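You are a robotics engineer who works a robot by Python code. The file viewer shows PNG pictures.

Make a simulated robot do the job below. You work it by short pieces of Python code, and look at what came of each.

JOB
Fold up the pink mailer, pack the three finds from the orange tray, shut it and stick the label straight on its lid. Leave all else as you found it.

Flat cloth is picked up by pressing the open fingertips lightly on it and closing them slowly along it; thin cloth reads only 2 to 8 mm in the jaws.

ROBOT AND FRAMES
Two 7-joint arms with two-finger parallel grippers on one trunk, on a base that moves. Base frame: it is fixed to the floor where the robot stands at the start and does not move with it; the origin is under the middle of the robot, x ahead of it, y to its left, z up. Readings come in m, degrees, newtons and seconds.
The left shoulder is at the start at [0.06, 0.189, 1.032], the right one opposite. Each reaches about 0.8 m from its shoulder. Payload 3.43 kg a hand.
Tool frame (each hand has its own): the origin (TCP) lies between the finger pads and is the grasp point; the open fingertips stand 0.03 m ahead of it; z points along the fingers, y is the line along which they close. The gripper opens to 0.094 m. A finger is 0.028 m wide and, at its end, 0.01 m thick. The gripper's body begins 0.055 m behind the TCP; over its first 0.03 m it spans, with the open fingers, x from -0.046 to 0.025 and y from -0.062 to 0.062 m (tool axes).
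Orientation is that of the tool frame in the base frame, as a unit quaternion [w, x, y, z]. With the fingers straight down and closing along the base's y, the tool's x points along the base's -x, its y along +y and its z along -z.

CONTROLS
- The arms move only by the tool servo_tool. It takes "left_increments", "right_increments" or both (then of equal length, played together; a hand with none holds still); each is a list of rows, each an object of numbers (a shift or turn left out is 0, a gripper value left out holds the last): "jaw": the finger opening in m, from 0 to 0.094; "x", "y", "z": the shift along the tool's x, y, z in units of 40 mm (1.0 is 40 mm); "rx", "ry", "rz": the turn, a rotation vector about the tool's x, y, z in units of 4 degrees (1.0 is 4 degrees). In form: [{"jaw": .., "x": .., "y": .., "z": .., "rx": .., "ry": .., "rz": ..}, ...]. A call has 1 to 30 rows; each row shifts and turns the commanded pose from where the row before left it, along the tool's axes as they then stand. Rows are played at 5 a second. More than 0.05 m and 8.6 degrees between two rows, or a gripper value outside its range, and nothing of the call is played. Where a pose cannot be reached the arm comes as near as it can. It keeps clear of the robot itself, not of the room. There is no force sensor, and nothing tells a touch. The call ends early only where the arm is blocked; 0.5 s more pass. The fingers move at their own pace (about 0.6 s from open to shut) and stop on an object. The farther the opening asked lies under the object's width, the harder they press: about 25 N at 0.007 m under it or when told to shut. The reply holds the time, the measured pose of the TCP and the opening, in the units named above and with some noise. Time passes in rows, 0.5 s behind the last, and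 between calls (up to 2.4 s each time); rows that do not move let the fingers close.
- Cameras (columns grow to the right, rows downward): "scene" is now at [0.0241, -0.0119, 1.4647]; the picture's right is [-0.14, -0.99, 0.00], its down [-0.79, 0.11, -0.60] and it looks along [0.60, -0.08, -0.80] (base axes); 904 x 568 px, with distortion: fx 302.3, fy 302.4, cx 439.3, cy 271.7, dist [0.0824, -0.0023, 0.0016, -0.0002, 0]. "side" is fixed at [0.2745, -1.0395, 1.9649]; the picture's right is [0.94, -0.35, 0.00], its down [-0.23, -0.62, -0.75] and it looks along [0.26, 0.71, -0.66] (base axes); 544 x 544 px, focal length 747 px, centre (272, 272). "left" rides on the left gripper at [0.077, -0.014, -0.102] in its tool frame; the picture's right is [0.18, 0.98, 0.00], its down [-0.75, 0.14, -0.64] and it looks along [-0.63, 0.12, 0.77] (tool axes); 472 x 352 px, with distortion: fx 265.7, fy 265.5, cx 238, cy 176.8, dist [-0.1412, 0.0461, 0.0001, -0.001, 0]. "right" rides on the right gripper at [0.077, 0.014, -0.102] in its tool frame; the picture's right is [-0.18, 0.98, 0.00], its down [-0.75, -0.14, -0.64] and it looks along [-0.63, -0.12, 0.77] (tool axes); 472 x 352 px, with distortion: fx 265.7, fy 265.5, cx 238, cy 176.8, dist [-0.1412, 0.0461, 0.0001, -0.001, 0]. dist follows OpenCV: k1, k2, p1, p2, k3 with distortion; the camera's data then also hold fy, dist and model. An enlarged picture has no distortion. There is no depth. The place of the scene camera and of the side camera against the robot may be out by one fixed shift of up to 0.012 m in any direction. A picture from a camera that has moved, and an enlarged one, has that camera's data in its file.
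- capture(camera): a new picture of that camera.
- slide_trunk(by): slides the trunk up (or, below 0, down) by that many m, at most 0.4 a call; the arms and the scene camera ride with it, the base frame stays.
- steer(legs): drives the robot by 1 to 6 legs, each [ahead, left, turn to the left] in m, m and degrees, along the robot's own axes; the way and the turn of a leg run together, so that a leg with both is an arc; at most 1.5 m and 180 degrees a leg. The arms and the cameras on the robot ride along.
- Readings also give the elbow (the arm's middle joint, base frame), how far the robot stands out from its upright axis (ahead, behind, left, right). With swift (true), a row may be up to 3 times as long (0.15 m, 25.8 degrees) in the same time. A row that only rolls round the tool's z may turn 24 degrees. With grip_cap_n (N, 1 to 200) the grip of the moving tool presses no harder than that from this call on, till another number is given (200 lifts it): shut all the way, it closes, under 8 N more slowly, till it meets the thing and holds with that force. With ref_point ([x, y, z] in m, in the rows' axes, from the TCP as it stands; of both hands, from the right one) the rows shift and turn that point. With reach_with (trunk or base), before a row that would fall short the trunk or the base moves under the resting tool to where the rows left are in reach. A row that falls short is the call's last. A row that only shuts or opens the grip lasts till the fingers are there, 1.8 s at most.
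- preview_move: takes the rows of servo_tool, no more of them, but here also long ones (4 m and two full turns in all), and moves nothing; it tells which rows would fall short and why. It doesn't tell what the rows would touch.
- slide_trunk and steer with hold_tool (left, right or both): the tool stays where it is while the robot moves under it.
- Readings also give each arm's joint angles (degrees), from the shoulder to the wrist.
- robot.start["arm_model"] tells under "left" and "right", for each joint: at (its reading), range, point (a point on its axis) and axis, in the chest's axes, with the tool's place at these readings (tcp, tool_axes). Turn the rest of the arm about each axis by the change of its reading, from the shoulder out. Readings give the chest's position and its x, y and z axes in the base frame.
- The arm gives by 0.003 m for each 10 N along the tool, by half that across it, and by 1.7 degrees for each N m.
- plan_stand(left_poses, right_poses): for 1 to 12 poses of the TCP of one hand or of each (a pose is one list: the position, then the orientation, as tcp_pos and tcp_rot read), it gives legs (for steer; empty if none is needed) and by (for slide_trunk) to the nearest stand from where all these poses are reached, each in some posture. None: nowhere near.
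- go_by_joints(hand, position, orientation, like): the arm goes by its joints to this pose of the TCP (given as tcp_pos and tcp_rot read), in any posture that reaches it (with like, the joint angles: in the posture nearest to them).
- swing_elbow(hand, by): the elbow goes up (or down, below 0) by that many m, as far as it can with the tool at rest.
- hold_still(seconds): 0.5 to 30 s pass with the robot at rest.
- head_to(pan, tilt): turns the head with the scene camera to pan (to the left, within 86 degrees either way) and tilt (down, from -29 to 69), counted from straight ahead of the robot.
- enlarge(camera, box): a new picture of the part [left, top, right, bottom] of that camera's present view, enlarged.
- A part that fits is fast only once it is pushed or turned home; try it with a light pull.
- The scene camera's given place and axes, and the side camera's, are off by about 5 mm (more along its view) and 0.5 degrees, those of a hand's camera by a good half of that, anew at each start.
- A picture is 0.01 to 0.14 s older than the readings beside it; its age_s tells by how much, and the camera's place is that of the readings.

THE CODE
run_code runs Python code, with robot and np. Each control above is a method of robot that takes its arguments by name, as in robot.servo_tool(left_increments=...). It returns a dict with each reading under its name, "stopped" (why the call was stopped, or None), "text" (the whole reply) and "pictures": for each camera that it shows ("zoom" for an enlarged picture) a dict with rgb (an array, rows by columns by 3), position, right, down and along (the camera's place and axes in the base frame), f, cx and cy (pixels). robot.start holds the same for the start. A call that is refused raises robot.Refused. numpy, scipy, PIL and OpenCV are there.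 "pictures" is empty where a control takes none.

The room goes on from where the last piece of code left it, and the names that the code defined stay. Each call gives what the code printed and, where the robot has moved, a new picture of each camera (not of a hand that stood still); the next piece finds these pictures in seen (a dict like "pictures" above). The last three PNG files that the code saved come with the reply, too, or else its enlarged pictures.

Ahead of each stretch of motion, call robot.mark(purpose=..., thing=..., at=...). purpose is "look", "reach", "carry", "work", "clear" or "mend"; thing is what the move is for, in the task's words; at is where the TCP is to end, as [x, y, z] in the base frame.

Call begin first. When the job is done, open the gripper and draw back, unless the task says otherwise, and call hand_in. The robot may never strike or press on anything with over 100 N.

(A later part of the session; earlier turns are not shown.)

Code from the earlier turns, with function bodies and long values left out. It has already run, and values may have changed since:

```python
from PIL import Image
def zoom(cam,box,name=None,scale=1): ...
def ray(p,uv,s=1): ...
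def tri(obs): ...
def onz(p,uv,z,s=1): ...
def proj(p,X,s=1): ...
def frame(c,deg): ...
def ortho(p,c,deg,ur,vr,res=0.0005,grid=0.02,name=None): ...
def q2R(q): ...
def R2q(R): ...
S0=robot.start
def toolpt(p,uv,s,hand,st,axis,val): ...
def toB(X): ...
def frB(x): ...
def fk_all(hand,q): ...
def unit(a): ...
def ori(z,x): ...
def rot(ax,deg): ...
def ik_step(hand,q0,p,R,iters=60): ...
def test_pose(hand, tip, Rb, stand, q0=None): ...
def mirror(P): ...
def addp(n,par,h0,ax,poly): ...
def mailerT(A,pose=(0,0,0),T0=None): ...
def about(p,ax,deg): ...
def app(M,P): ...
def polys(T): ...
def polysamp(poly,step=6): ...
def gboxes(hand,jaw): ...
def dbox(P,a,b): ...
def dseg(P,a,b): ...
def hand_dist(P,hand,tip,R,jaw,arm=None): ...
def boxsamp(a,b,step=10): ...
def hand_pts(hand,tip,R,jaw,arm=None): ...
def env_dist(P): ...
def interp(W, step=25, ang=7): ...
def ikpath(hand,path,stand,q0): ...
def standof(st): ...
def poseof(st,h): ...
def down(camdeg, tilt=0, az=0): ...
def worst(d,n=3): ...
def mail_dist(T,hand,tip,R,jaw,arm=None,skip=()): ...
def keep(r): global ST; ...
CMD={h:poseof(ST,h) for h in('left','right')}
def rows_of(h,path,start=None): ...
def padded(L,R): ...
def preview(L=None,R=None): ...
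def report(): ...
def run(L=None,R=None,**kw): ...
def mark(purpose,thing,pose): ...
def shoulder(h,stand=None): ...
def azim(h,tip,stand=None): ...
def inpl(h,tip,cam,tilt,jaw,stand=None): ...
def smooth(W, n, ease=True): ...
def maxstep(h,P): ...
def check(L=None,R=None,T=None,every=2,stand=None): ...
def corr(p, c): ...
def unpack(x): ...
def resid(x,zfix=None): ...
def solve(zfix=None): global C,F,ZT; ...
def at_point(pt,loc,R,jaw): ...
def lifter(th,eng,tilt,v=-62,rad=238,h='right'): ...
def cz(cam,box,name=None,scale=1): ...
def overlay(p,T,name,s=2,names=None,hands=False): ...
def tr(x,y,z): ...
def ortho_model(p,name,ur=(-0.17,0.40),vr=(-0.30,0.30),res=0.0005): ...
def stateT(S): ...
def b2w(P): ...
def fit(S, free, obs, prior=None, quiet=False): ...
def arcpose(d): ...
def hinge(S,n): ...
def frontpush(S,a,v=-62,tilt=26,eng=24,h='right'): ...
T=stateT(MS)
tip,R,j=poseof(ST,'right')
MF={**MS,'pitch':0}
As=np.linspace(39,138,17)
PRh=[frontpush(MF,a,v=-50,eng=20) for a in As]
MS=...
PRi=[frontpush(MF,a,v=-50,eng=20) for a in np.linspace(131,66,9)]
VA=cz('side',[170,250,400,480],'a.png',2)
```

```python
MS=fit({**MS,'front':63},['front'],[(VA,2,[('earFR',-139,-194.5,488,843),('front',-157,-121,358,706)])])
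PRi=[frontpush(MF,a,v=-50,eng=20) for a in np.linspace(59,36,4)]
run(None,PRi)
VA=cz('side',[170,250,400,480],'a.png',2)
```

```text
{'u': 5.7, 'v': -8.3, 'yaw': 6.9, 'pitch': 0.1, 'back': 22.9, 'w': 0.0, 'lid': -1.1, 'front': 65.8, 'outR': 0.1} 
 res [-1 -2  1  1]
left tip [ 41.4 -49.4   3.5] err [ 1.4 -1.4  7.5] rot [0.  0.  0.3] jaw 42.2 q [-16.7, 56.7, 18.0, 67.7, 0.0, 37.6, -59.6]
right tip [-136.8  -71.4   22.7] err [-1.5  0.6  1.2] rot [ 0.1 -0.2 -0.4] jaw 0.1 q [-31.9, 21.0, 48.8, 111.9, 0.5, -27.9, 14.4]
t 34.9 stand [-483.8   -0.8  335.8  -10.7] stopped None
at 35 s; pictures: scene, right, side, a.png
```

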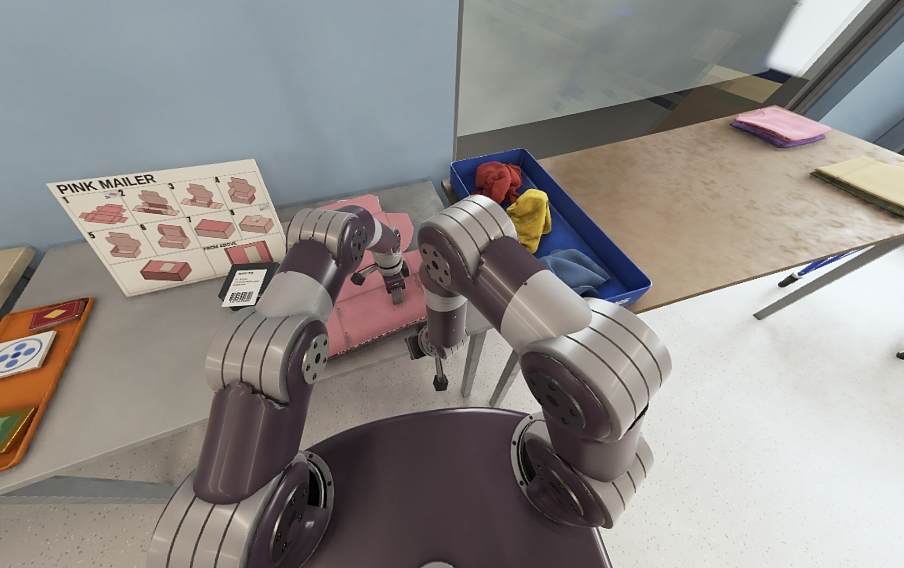

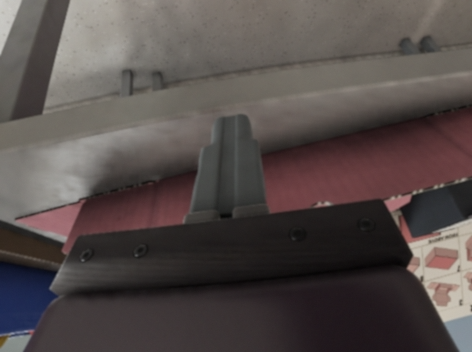

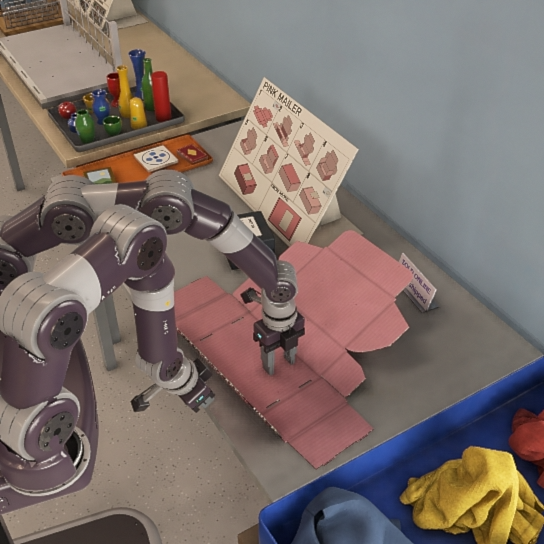

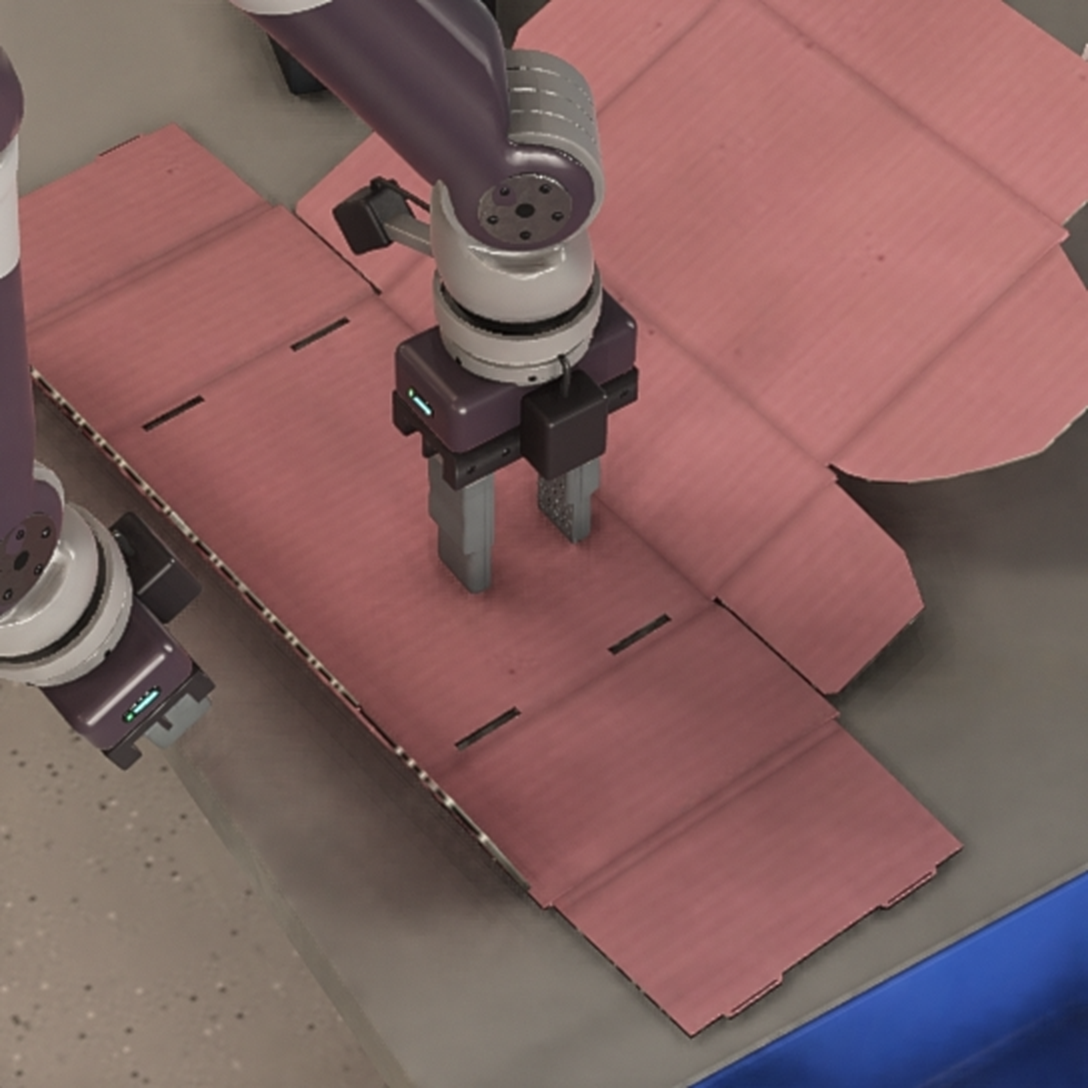

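```python
MS=fit({**MS,'front':63},['front'],[(VA,2,[('earFR',-139,-194.5,488,843),('front',-157,-121,358,706)])])
MF={**MS,'pitch':0}
As=np.r_[50,64,np.linspace(75,148,9)]
PRj=[frontpush(MF,a,v=-50,eng=20) for a in As]
MG={**MF,'u':-40,'v':5,'yaw':2}
def lerpS(A,B,t): return {k:A.get(k,0)+(B.get(k,0)-A.get(k,0))*t for k in set(A)|set(B)}
def moved(pose,A,B):
    M=stateT(B)['base']@np.linalg.inv(stateT(A)['base']);return (app(M,[pose[0]])[0],M[:3,:3]@pose[1],pose[2])
ts=[(1-np.cos(np.pi*t))/2 for t in np.arange(1,9)/8]
Lh=(CMD['left'][0]+[0,0,1.5],CMD['left'][1],42)
PLj=[CMD['left']]*len(PRj)+[moved(Lh,MF,lerpS(MF,MG,t)) for t in ts]
PRj+=[frontpush(lerpS(MF,MG,t),148,v=-50,eng=20) for t in ts]
Ts=[stateT({**MF,'front':max(a,66)}) for a in As]+[stateT({**lerpS(MF,MG,t),'front':148}) for t in ts]
check(PLj,PRj,Ts,3)
```

```text
{'u': 5.7, 'v': -8.3, 'yaw': 6.9, 'pitch': 0.1, 'back': 22.9, 'w': 0.0, 'lid': -1.1, 'front': 65.8, 'outR': 0.1} 
 res [-1 -2  1  1]
left maxstep (np.float64(9.6), np.float64(0.9))
right maxstep (np.float64(18.9), np.float64(1.1))
 0 | L [-17  58  18  68   0  36 -60] e0 table:-4 base/f-:-5 back/f+:18 | R [-31  20  47 112   0 -24  14] e0 table:28 front/f+:23 base/f-:58 | hh elb:90
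 3 | L [-17  59  15  70   0  36 -60] e0 table:-4 base/f-:-5 back/f+:18 | R [-30  21  42 108   0 -17  12] e0 table:45 front/f+:3 base/f-:54 | hh body:65
 6 | L [-17  60  13  72   0  36 -60] e0 table:-4 base/f-:-5 back/f+:18 | R [-29  25  39 103   0 -14  11] e0 table:42 front/f-:3 base/f-:41 | hh body:42
 9 | L [-17  61  11  73   0  35 -60] e0 table:-4 base/f-:-5 front/F-:14 | R [-28  31  38  98   0 -12  11] e0 table:27 front/f-:2 base/f-:26 | hh body:23
12 | L [-17  60  10  76   0  34 -61] e0 table:-2 base/f-:-4 front/F-:6 | R [-29  32  38  97   0 -13  12] e0 table:20 front/f-:1 base/f-:18 | hh body:17
15 | L [-18  56  12  84   0  29 -62] e0 table:-2 base/f-:-4 front/F-:6 | R [-31  29  40 102   0 -17  17] e0 table:19 front/f-:1 base/f-:18 | hh body:16
18 | L [-18  54  13  88   0  26 -63] e0 table:-2 base/f-:-4 front/F-:6 | R [-32  28  41 104   0 -19  20] e0 table:19 front/f-:1 base/f-:18 | hh body:15
at 35 s; pictures: none, as the robot has not moved
```

```python
As=np.r_[50,64,np.linspace(75,140,8)]
PRj=[frontpush(MF,a,v=-50,eng=20) for a in As]
PLj=[CMD['left']]*len(PRj)+[moved(Lh,MF,lerpS(MF,MG,t)) for t in ts]
PRj+=[frontpush(lerpS(MF,MG,t),140,v=-50,eng=20) for t in ts]
r=preview(PLj,PRj)
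if 'every row is in reach' in r['text']:
    mark('work','pink mailer: fold the front wall and draw the blank closer',PRj[-1])
    run(PLj,PRj)
    VA=cz('side',[150,250,380,480],'a.png',2)
```

```text
PREVIEW every row is in reach
left tip [ -6.1 -38.3   2.5] err [ 3.  -0.8  5. ] rot [-0.1 -0.1  0.1] jaw 41.4 q [-18.5, 47.6, 24.2, 79.4, -0.1, 28.6, -62.8]
right tip [-88.2 -44.5  33.9] err [-0.   1.8  0.9] rot [-0.2 -0.1  0.2] jaw 0.1 q [-32.9, 24.3, 43.2, 104.4, 0.6, -17.9, 19.4]
t 39.0 stand [-485.3   -0.9  334.4  -10.6] stopped None
at 39 s; pictures: scene, right, left, side, a.png
```

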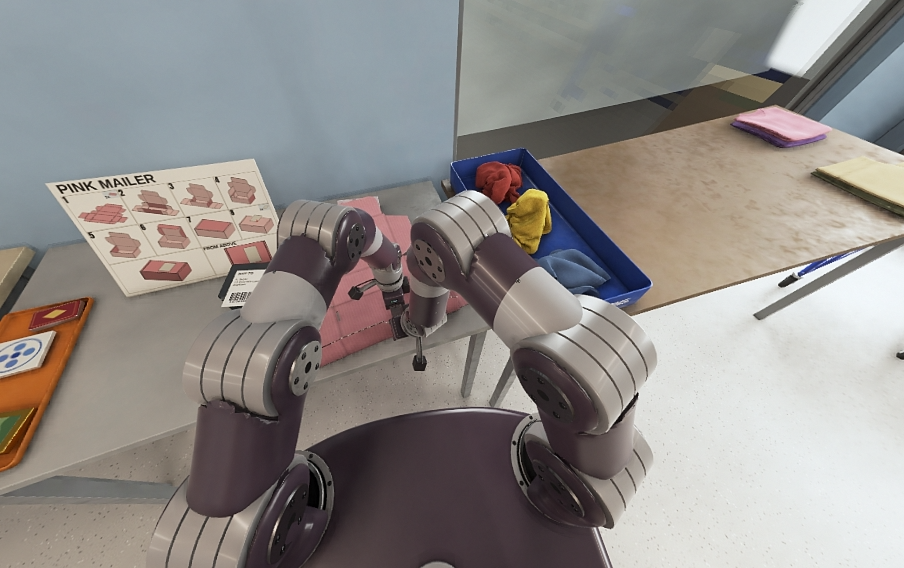

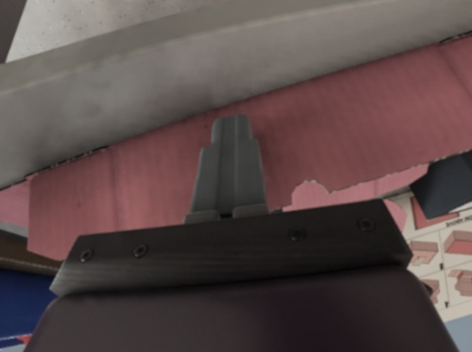

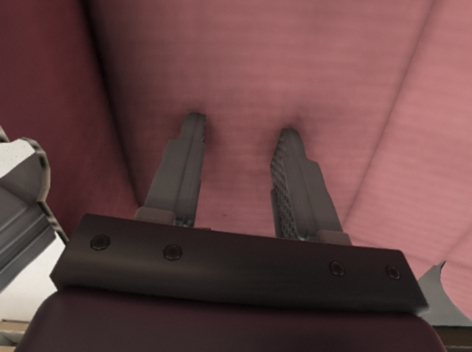

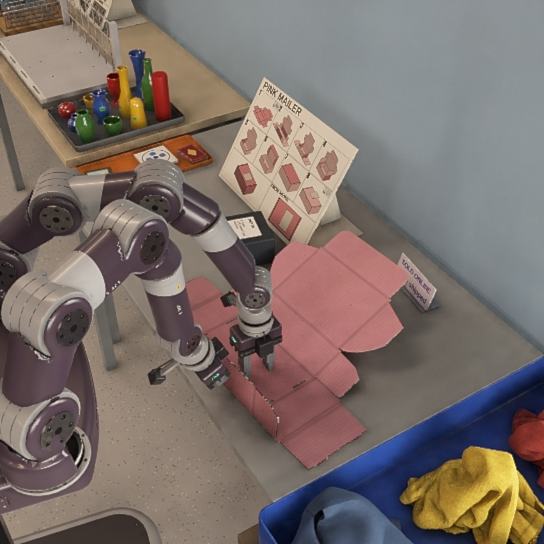

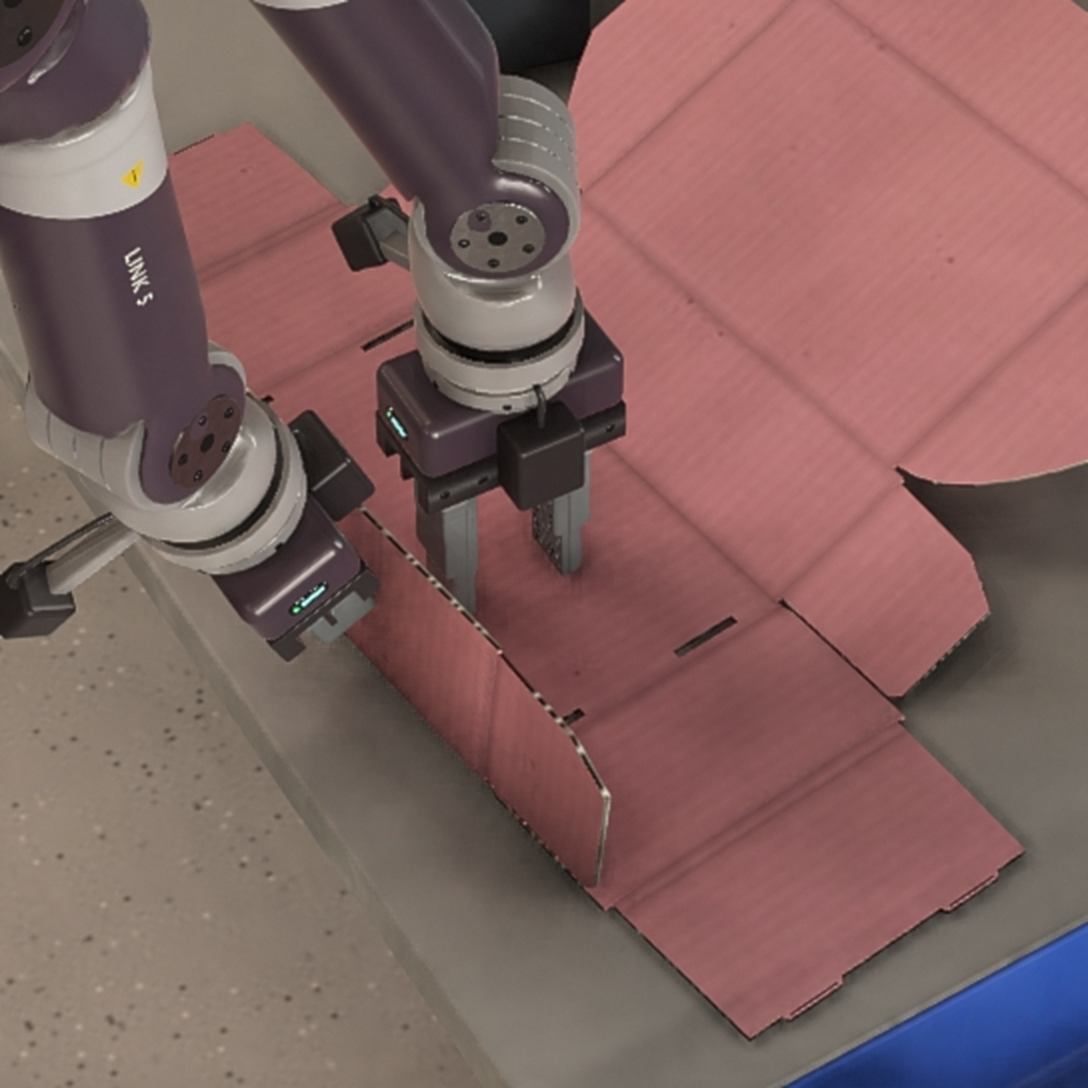

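```python
MS=fit({**MS,'front':95},['u','v','yaw','front','back'],[(VA,2,[('base',42,-117,706,637),('inR',73,-284,1024,852),('inR',-73,-284,751,1038),('earFR',-139,-194.5,606,795),('front',-157,-121,500,652),('inL',73,284,248,123),('earBR',139,-194.5,990,610)])])
T=stateT(MS)
print(app(np.linalg.inv(T['base']),[poseof(ST,'left')[0],poseof(ST,'right')[0]]))
tip,R,j=poseof(ST,'right');print(app(np.linalg.inv(T['front']),[tip+R@np.array([-14,0,0.])]))
```

```text
{'u': -5.1, 'v': -2.5, 'yaw': 6.5, 'pitch': 0.1, 'back': 22.6, 'w': 0.0, 'lid': -1.1, 'front': 95.8, 'outR': 0.1} 
 res [ 0  0  0 -2 -2  0  2  3 -1 -1  1  1 -1  0]
[[ -5.0628 -35.4518   1.0452]
 [-87.3831 -32.3823  32.3308]]
[[-117.925   -33.7545    0.9023]]
at 39 s; pictures: none, as the robot has not moved
```

```python
s0=corr(S0['pictures']['side'],C['side'])
Image.fromarray(S0['pictures']['side']['rgb'][300:544,0:244]).resize((976,976),Image.LANCZOS).save('a.png')
for z in (0.15,0.25,0.35):
    print(z,[onz(s0,uv,z).round(3) for uv in [(0,502),(70,489),(98,505),(108,543)]])
print(ST['stands out'])
p=cz('side',[0,300,244,544],'b.png',1.8)
p=cz('scene',[280,300,620,568],'c.png',1.3)
```

```text
0.15 [array([-0.035,  0.278,  0.15 ]), array([0.15 , 0.251, 0.15 ]), array([0.213, 0.174, 0.15 ]), array([0.217, 0.054, 0.15 ])]
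0.25 [array([-0.018,  0.205,  0.25 ]), array([0.157, 0.18 , 0.25 ]), array([0.217, 0.107, 0.25 ]), array([ 0.22 , -0.006,  0.25 ])]
0.35 [array([-0.001,  0.132,  0.35 ]), array([0.164, 0.109, 0.35 ]), array([0.22, 0.04, 0.35]), array([ 0.223, -0.066,  0.35 ])]
[0.53, 0.243, 0.272, 0.279]
at 39 s; pictures: a.png, b.png, c.png
```

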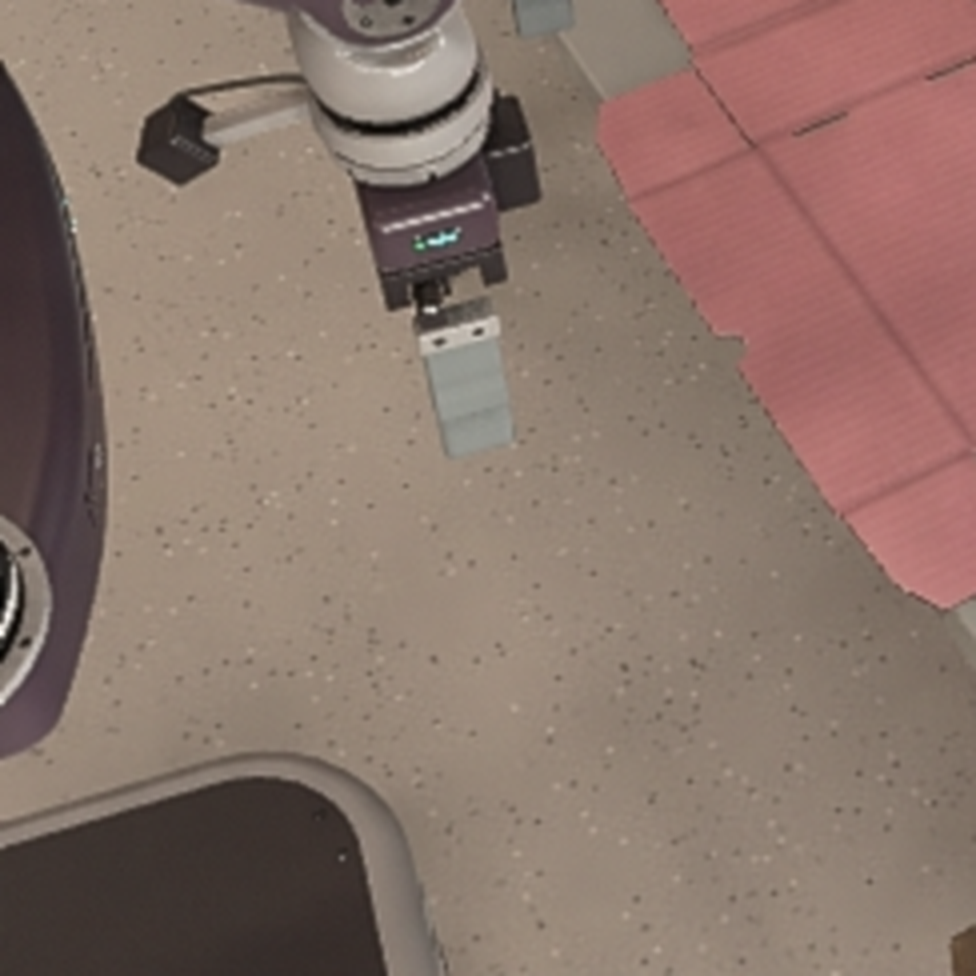

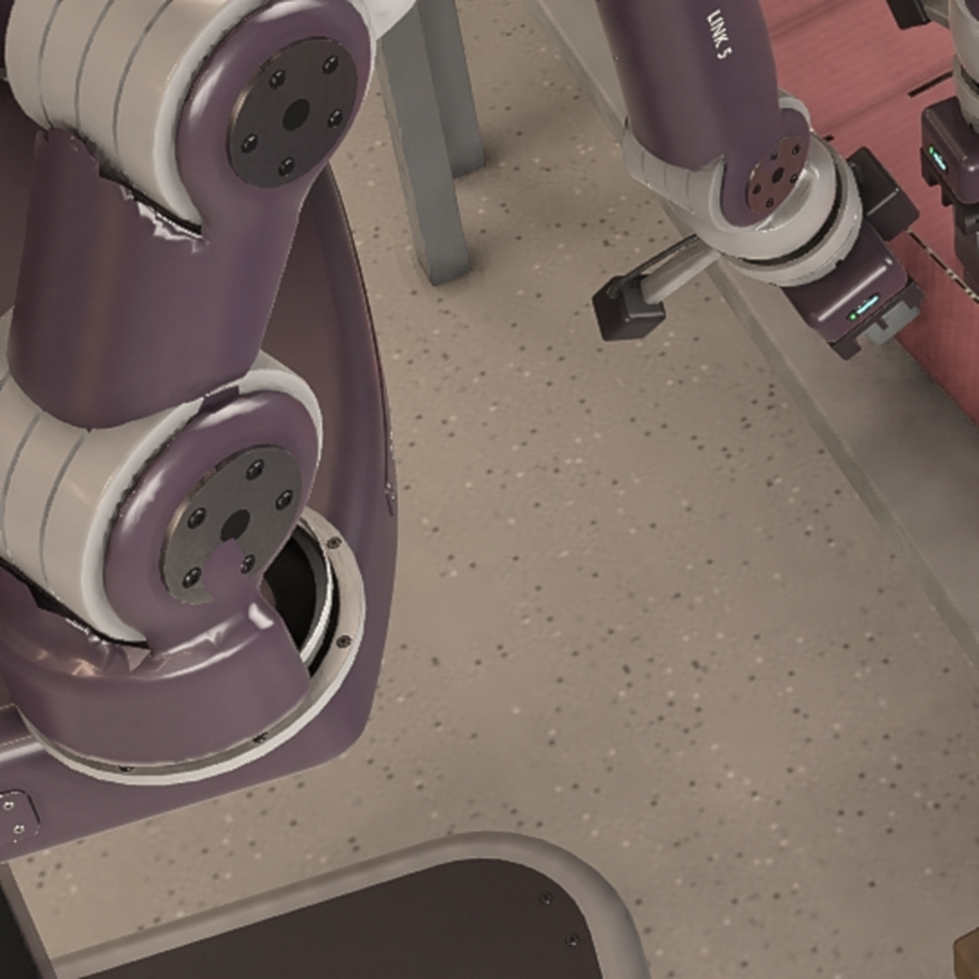

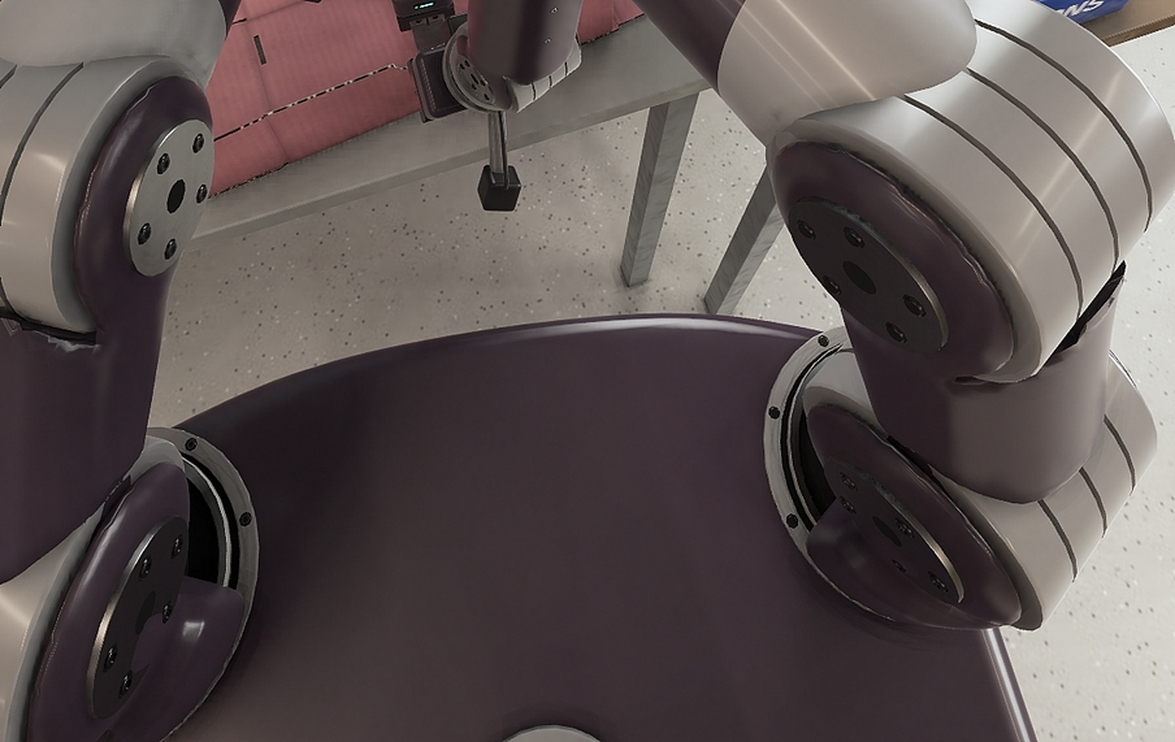

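```python
def support(R,d,jaw=0,fingers=(1,-1)):
    # furthest reach of the rounded fingertips (from the tips' centre) in direction d
    dl=R.T@d;best=-1e9
    for s in fingers:
        for y in (s*(jaw/2+(0 if jaw==0 else 3)),s*(jaw/2+7)):
            for x in(-11,11): best=max(best,np.dot([x,y,-3],dl)+3)
    return best
def facepush(T,n,uv,R,jaw=0,side=-1,gap=0):
    # tips' centre over flat point uv of panel n, touching its outer (side=-1) or inner face
    M=T[n];nn=M[:3,2]*side
    return (app(M,[[uv[0],uv[1],0]])[0]+nn*(1.35+gap+support(R,-nn,jaw)),R,jaw)
MF={**MS,'pitch':0}
def fpush(a,r,v=-38,tilt=26):
    T=stateT({**MF,'front':a});t=np.array([-80,v,30.])
    for _ in range(3): p=facepush(T,'front',(-79.5-r,v),down(180+MF['yaw'],tilt,azim('right',t)));t=p[0]
    return p
Dn=down(90+MF['yaw'])
def onbase(u,v,w,S=None): 
    P=app(stateT(S or MF)['base'],[[u,v,0]])[0];P[2]=w;return P
back0=frontpush(MF,62,v=-38,eng=24)
PRk=smooth([CMD['right'],back0],3)
PLk=[CMD['left']]*2+smooth([CMD['left'],(onbase(0,-36,12),Dn,38),(onbase(38,-36,14),Dn,32),(onbase(46,-36,8),Dn,32)],5)+interp([(onbase(46,-36,8),Dn,32),(onbase(46,-36,-3.5),Dn,32,4)])
PRk+= [back0]*(len(PLk)-3)
As=np.linspace(74,175,13)
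PRk+=[fpush(a,np.interp(a,[74,130,175],[48,52,62])) for a in As]
Ts=[stateT({**MF,'front':a}) for a in [90,75]+[66]*(len(PLk)-2)+list(As)]
check(PLk,PRk,Ts,2);preview(PLk,PRk);
```

```text
left maxstep (np.float64(21.4), np.float64(4.8))
right maxstep (np.float64(17.0), np.float64(2.2))
 0 | L [-18  48  24  80   0  28 -63] e0 table:-2 base/f+:-4 front/body:14 | R [-33  24  44 106   0 -19  19] e0 table:28 front/f+:3 base/f-:36 | hh body:28
 2 | L [-18  48  23  80   0  28 -61] e0 table:3 base/f+:1 front/f-:40 | R [-34  20  45 111   0 -22  17] e0 table:34 front/f+:7 base/f-:53 | hh body:54
 4 | L [-17  51  20  77   0  33 -56] e0 table:13 base/f+:12 back/f+:37 | R [-34  20  45 111   0 -22  17] e0 table:34 front/f+:7 base/f-:53 | hh body:81
 6 | L [-15  57  15  72   0  37 -58] e0 table:8 base/f+:7 back/f+:10 | R [-34  21  44 111   0 -22  17] e0 table:34 front/f+:7 base/f-:53 | hh elb:90
 8 | L [-15  58  14  72   0  36 -58] e0 table:0 base/f+:-1 back/f+:7 | R [-34  21  44 111   0 -22  17] e0 table:34 front/f+:7 base/f-:53 | hh elb:89
10 | L [-15  60  12  73   0  35 -58] e0 table:-4 base/f+:-3 back/f+:7 | R [-33  22  42 110   0 -20  16] e0 table:36 front/f+:1 base/f-:49 | hh elb:84
12 | L [-15  60  11  74   0  35 -58] e0 table:-4 base/f+:-3 back/f+:7 | R [-32  22  40 108   0 -17  15] e0 table:44 front/f-:1 base/f-:49 | hh body:74
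14 | L [-15  61  10  74   0  35 -58] e0 table:-4 base/f+:-3 back/f+:7 | R [-32  24  38 105   0 -14  15] e0 table:46 front/f-:0 base/f-:45 | hh body:57
16 | L [-15  61   9  75   0  35 -58] e0 table:-4 base/f+:-3 back/f+:7 | R [-31  27  37 102   0 -12  14] e0 table:41 front/f+:2 base/f-:40 | hh body:43
18 | L [-15  62   8  76   0  35 -58] e0 table:-4 base/f+:-3 back/f+:7 | R [-31  31  36  98   0 -11  14] e0 table:32 front/f-:1 base/f-:31 | hh body:30
20 | L [-15  62   7  76   0  35 -58] e0 table:-4 base/f+:-3 back/f+:7 | R [-30  35  35  94   0 -10  13] e0 table:19 front/f-:2 base/f-:17 | hh body:16
22 | L [-15  62   6  77   0  35 -58] e0 table:-4 base/f+:-3 back/f+:7 | R [-30  38  35  92   0 -10  13] e0 table:6 front/f-:2 base/f-:5 | hh body:8
PREVIEW every row is in reach
at 39 s; pictures: scene, side
```

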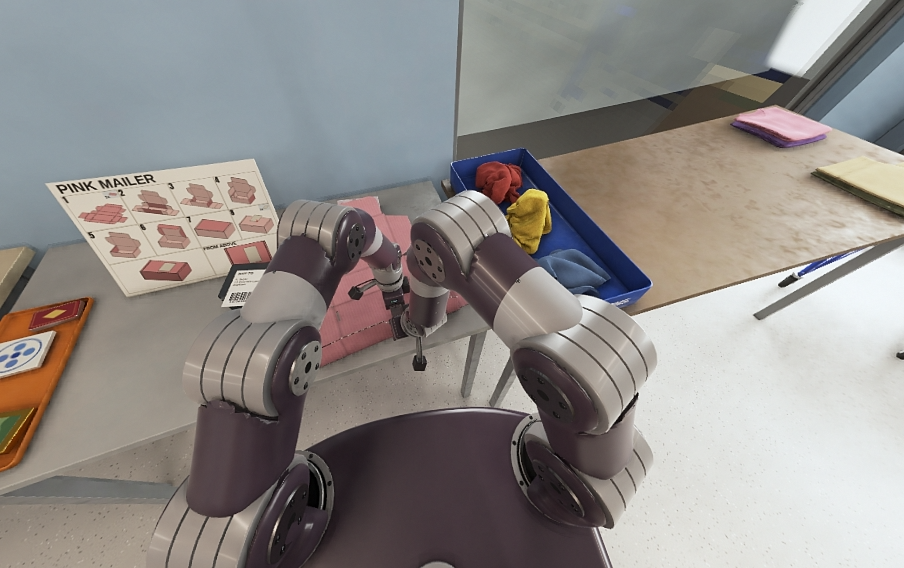

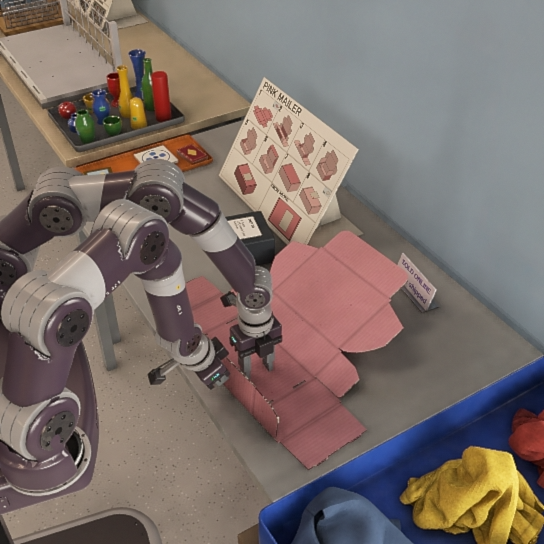

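```python
PRk=PRk[:len(PLk)]+[fpush(a,np.interp(a,[74,130,175],[48,51,54])) for a in As]
mark('work','pink mailer: press the front wall flat to set its crease',PRk[-1])
run(PLk,PRk)
VA=cz('side',[150,250,380,480],'a.png',2)
```

```text
left tip [ 45.2 -34.1   3.9] err [ 0.5 -1.1  7.4] rot [-0.2 -0.3 -0.2] jaw 31.3 q [-14.8, 56.2, 18.7, 68.0, 0.0, 36.8, -58.2]
right tip [-33.1 -43.9  23.1] err [-6.2 -0.8 11.1] rot [-0.  -0.3 -0.2] jaw 0.1 q [-30.3, 33.0, 38.7, 92.9, 0.5, -10.7, 12.8]
t 44.0 stand [-488.6    0.4  335.7  -10.7] stopped None
at 44 s; pictures: scene, right, left, side, a.png
```

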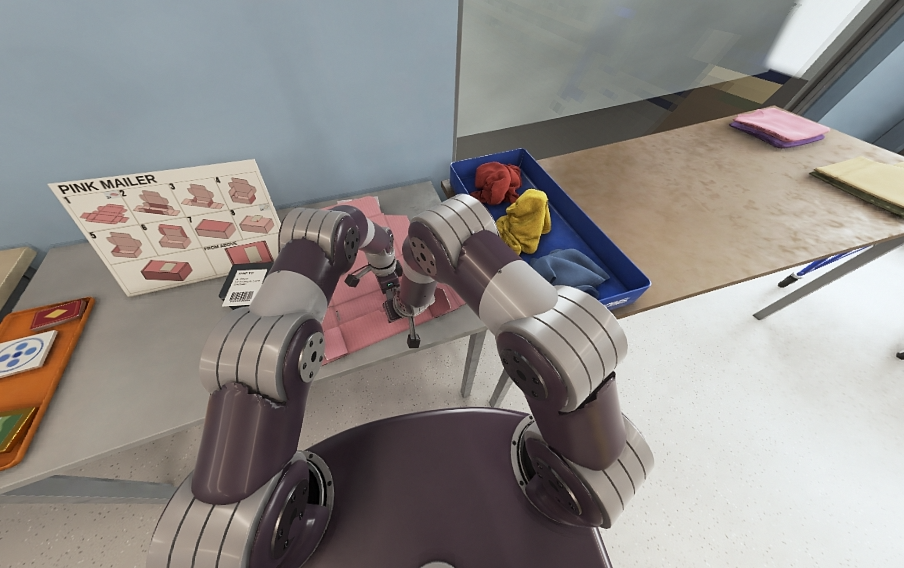

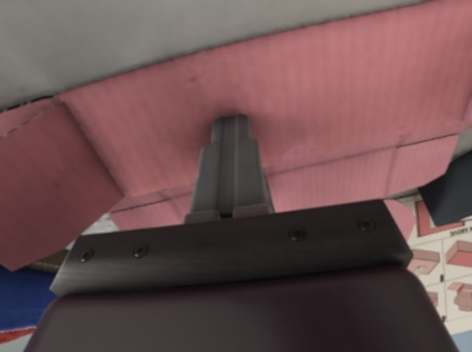

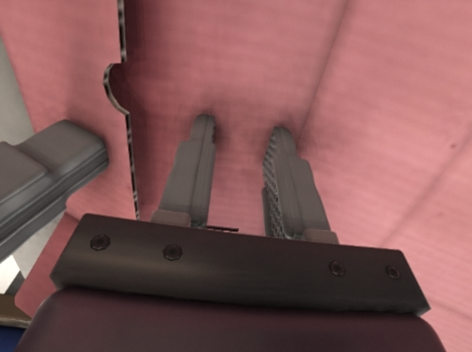

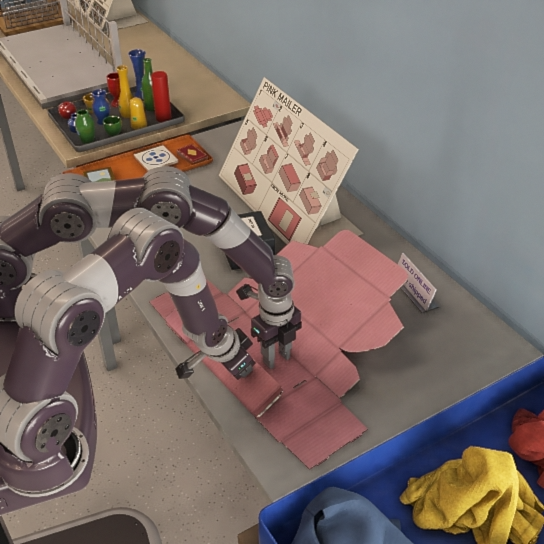

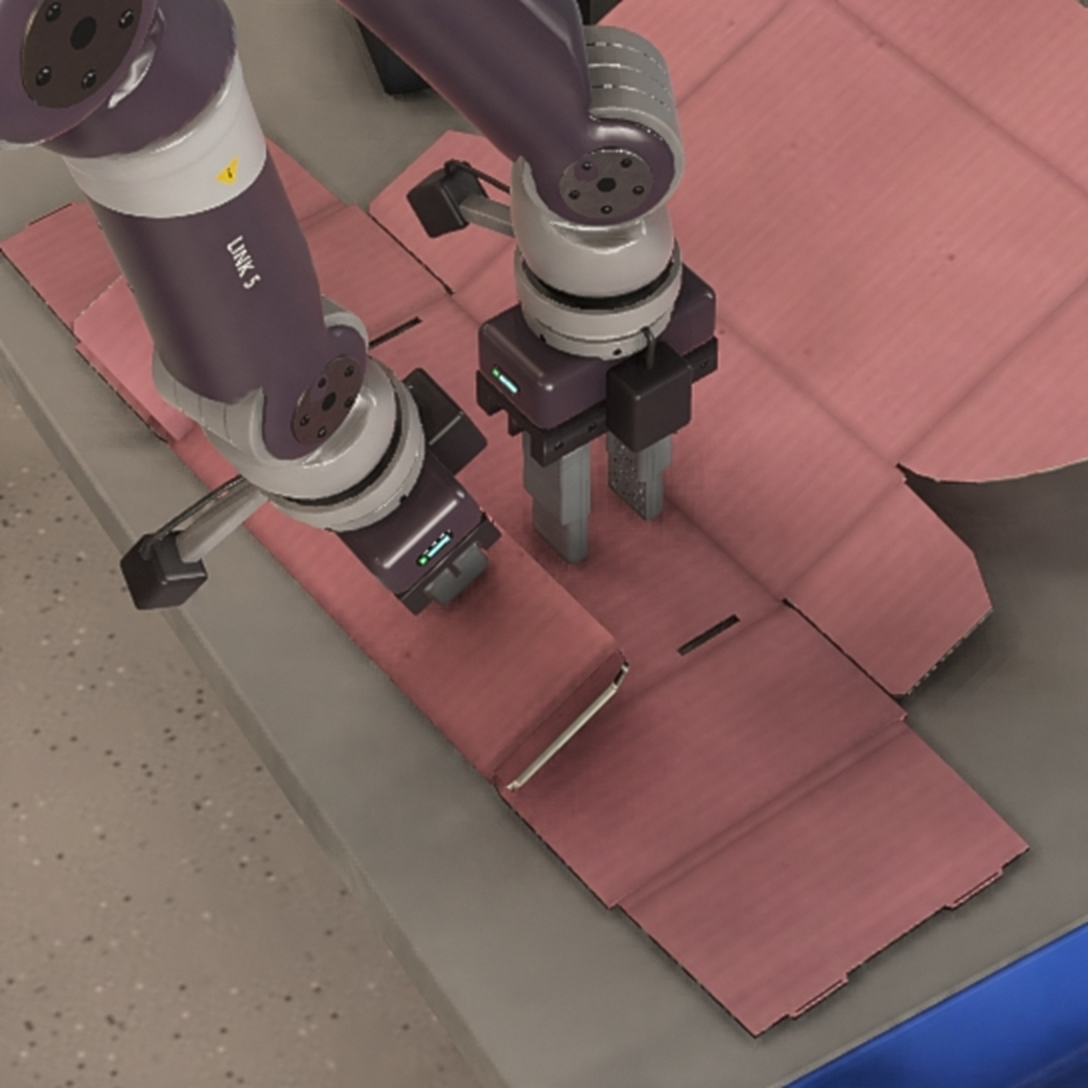

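```python
VB=cz('side',[235,365,305,435],'a.png',2)
VC=cz('scene',[370,270,480,350],'b.png',1.3)
MS=fit({**MS,'front':160,'earFR':-45},['u','v','yaw','front','earFR'],[(VA,2,[('base',42,-117,709,634),('inR',73,-284,1029,848),('inR',-73,-284,756,1035),('earFR',-139,-194.5,615,682),('earFR',-82,-194.5,511,787),('front',-157,-121,619,648),('inL',-73,284,0,246)])])
```

```text
{'u': -3.2, 'v': -2.0, 'yaw': 6.6, 'pitch': 0.1, 'back': 22.6, 'w': 0.0, 'lid': -1.1, 'front': 156.6, 'outR': 0.1, 'earFR': -54.7} 
 res [ 1  0  0 -3 -1 -1 -1  4 -1 -1  6  3  0 -1]
at 45 s; pictures: a.png, b.png
```

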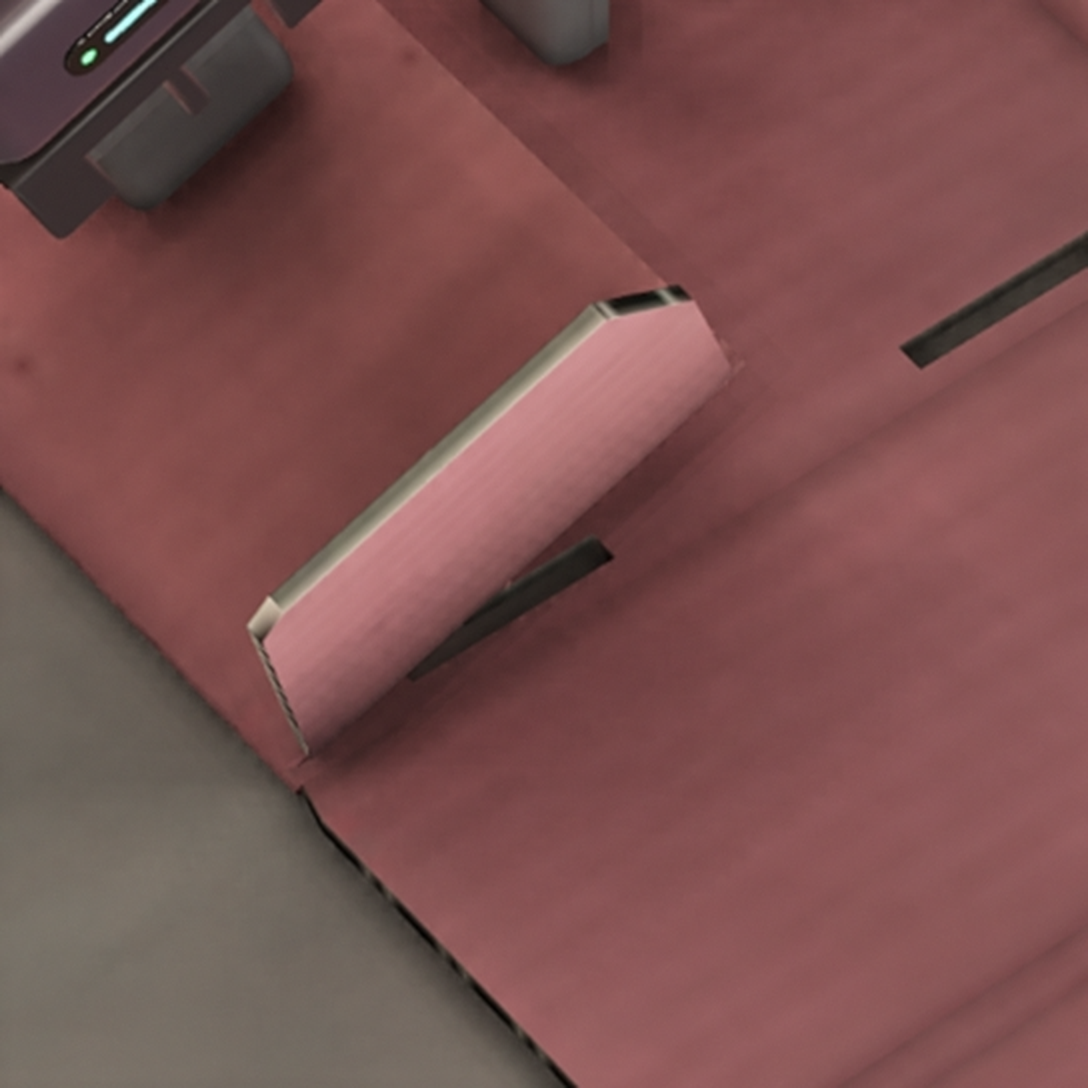

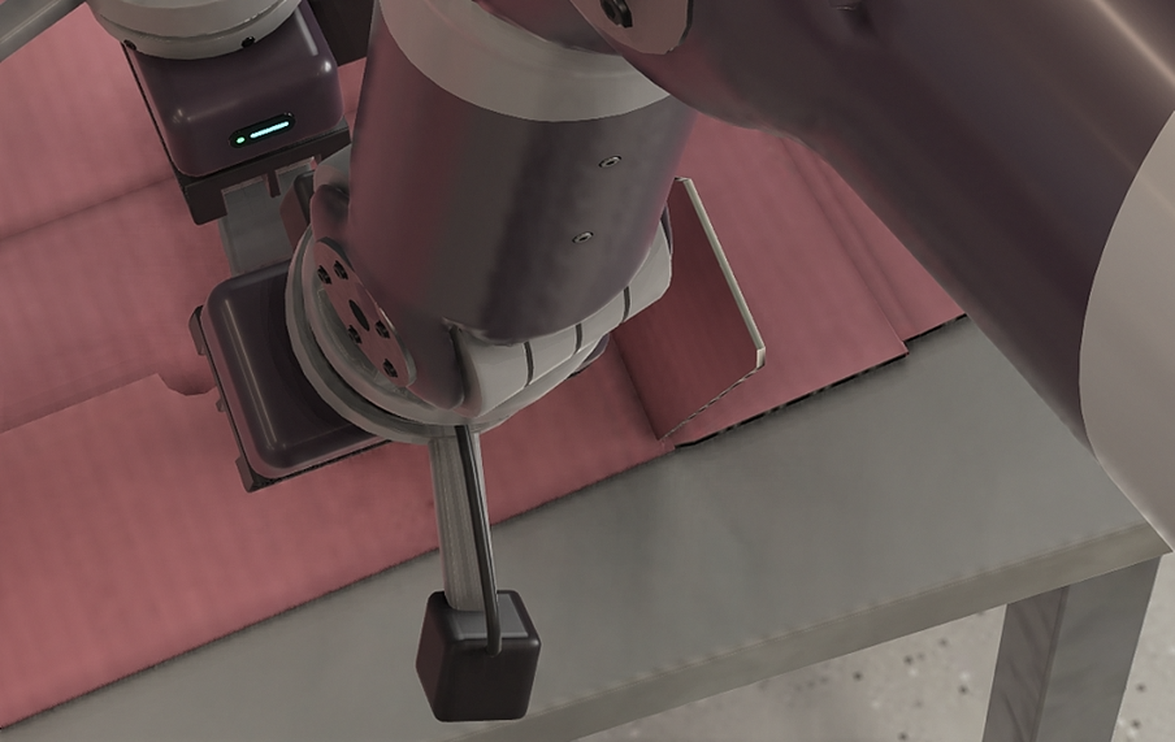

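```python
MF={**MS,'pitch':0}
PRl=[fpush(a,52) for a in np.linspace(160,62,8)]
mark('clear','pink mailer: let the front wall spring back',PRl[-1])
run(None,PRl)
VA=cz('side',[150,250,380,480],'a.png',2)
```

```text
left tip [ 45.5 -34.    3.8] err [ 0.9 -1.   7.3] rot [ 0.  0. -0.] jaw 31.6 q [-14.9, 55.8, 18.8, 68.4, 0.1, 37.0, -58.2]
right tip [-114.3  -52.5   40.5] err [1.5 0.9 0.7] rot [-0.2 -0.1 -0.1] jaw 0.1 q [-33.4, 19.8, 46.0, 109.2, 1.4, -21.0, 14.8]
t 46.5 stand [-485.9   -0.1  334.7  -10.7] stopped None
at 47 s; pictures: scene, right, side, a.png
```

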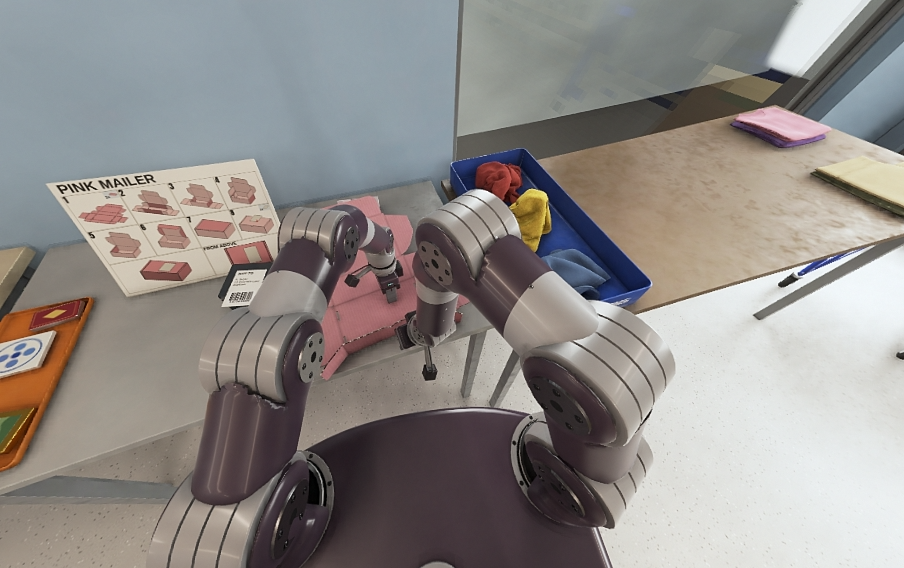

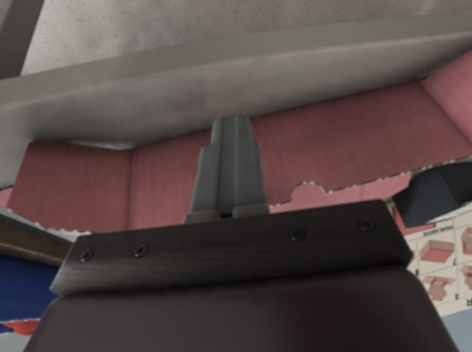

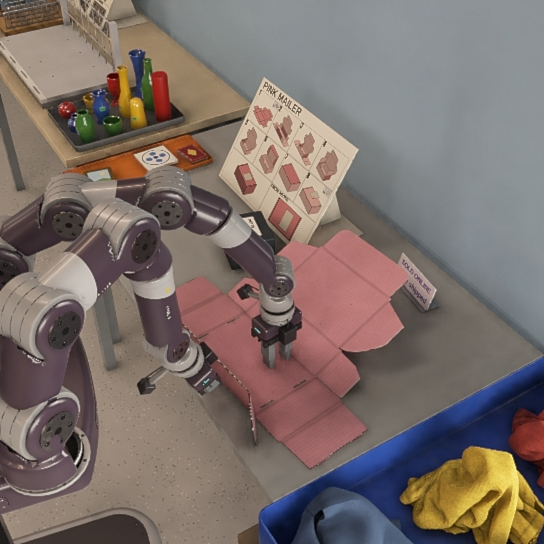

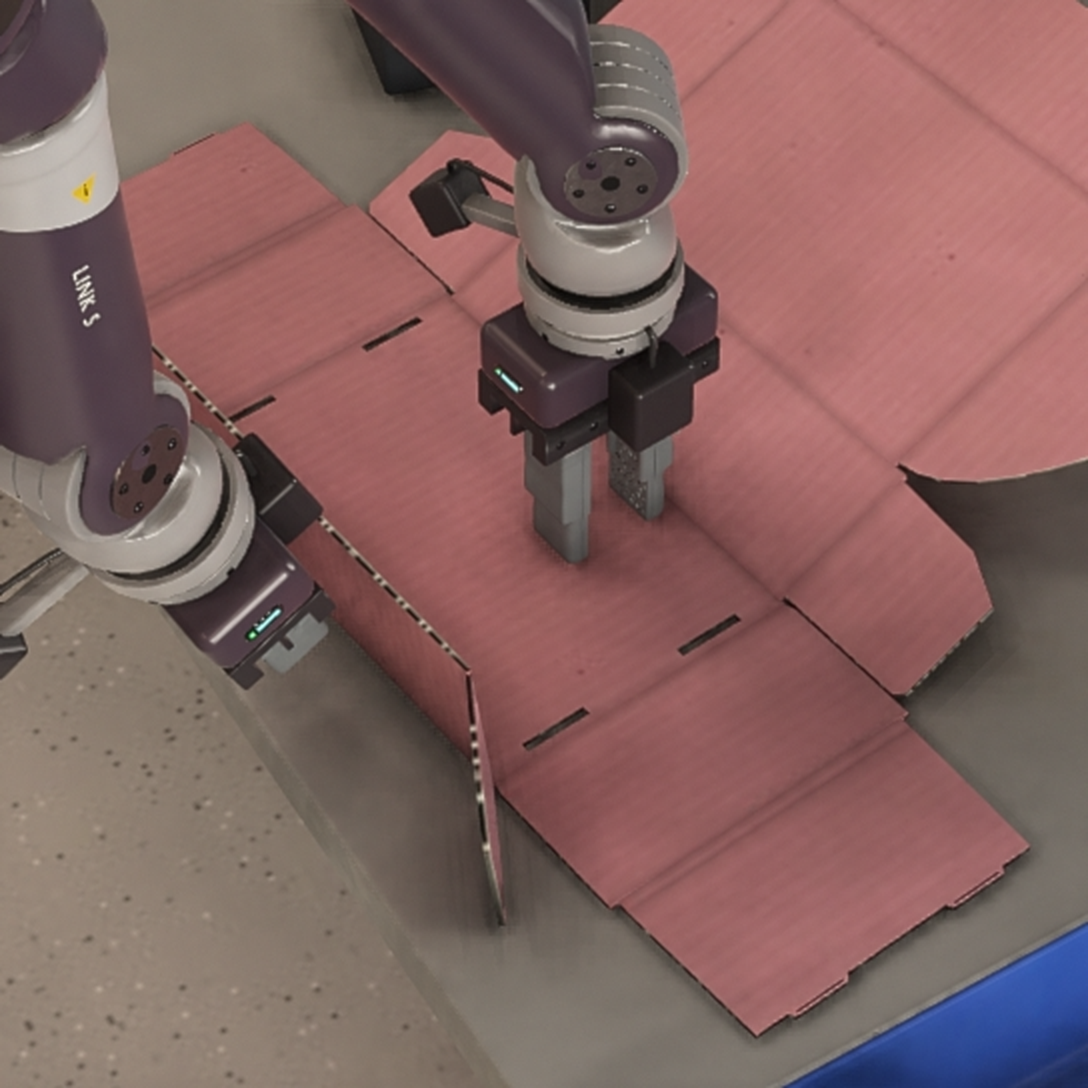

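```python
VR=cz('right',[0,20,472,260],'a.png',2.5)
VS=cz('scene',[290,260,490,400],'b.png',1.3)
MS=fit({**MS,'front':85,'earFR':-30},['u','v','yaw','front','earFR'],[(VA,2,[('base',42,-117,709,634),('base',-42,-117,556,728),('base',42,117,392,334),('inR',73,-284,1029,848),('inR',-73,-284,756,1035),('earFR',-139,-194.5,485,847),('earFR',-82,-194.5,501,922),('front',-157,-121,468,670),('inL',73,284,247,123)])])
```

```text
{'u': -3.6, 'v': -1.8, 'yaw': 6.7, 'pitch': 0.1, 'back': 22.6, 'w': 0.0, 'lid': -1.1, 'front': 83.6, 'outR': 0.1, 'earFR': -33.9} 
 res [ 0  0 -1  1  0  0 -1 -3 -2 -2  1  3  0  7  2 -2  1  0]
at 47 s; pictures: a.png, b.png
```

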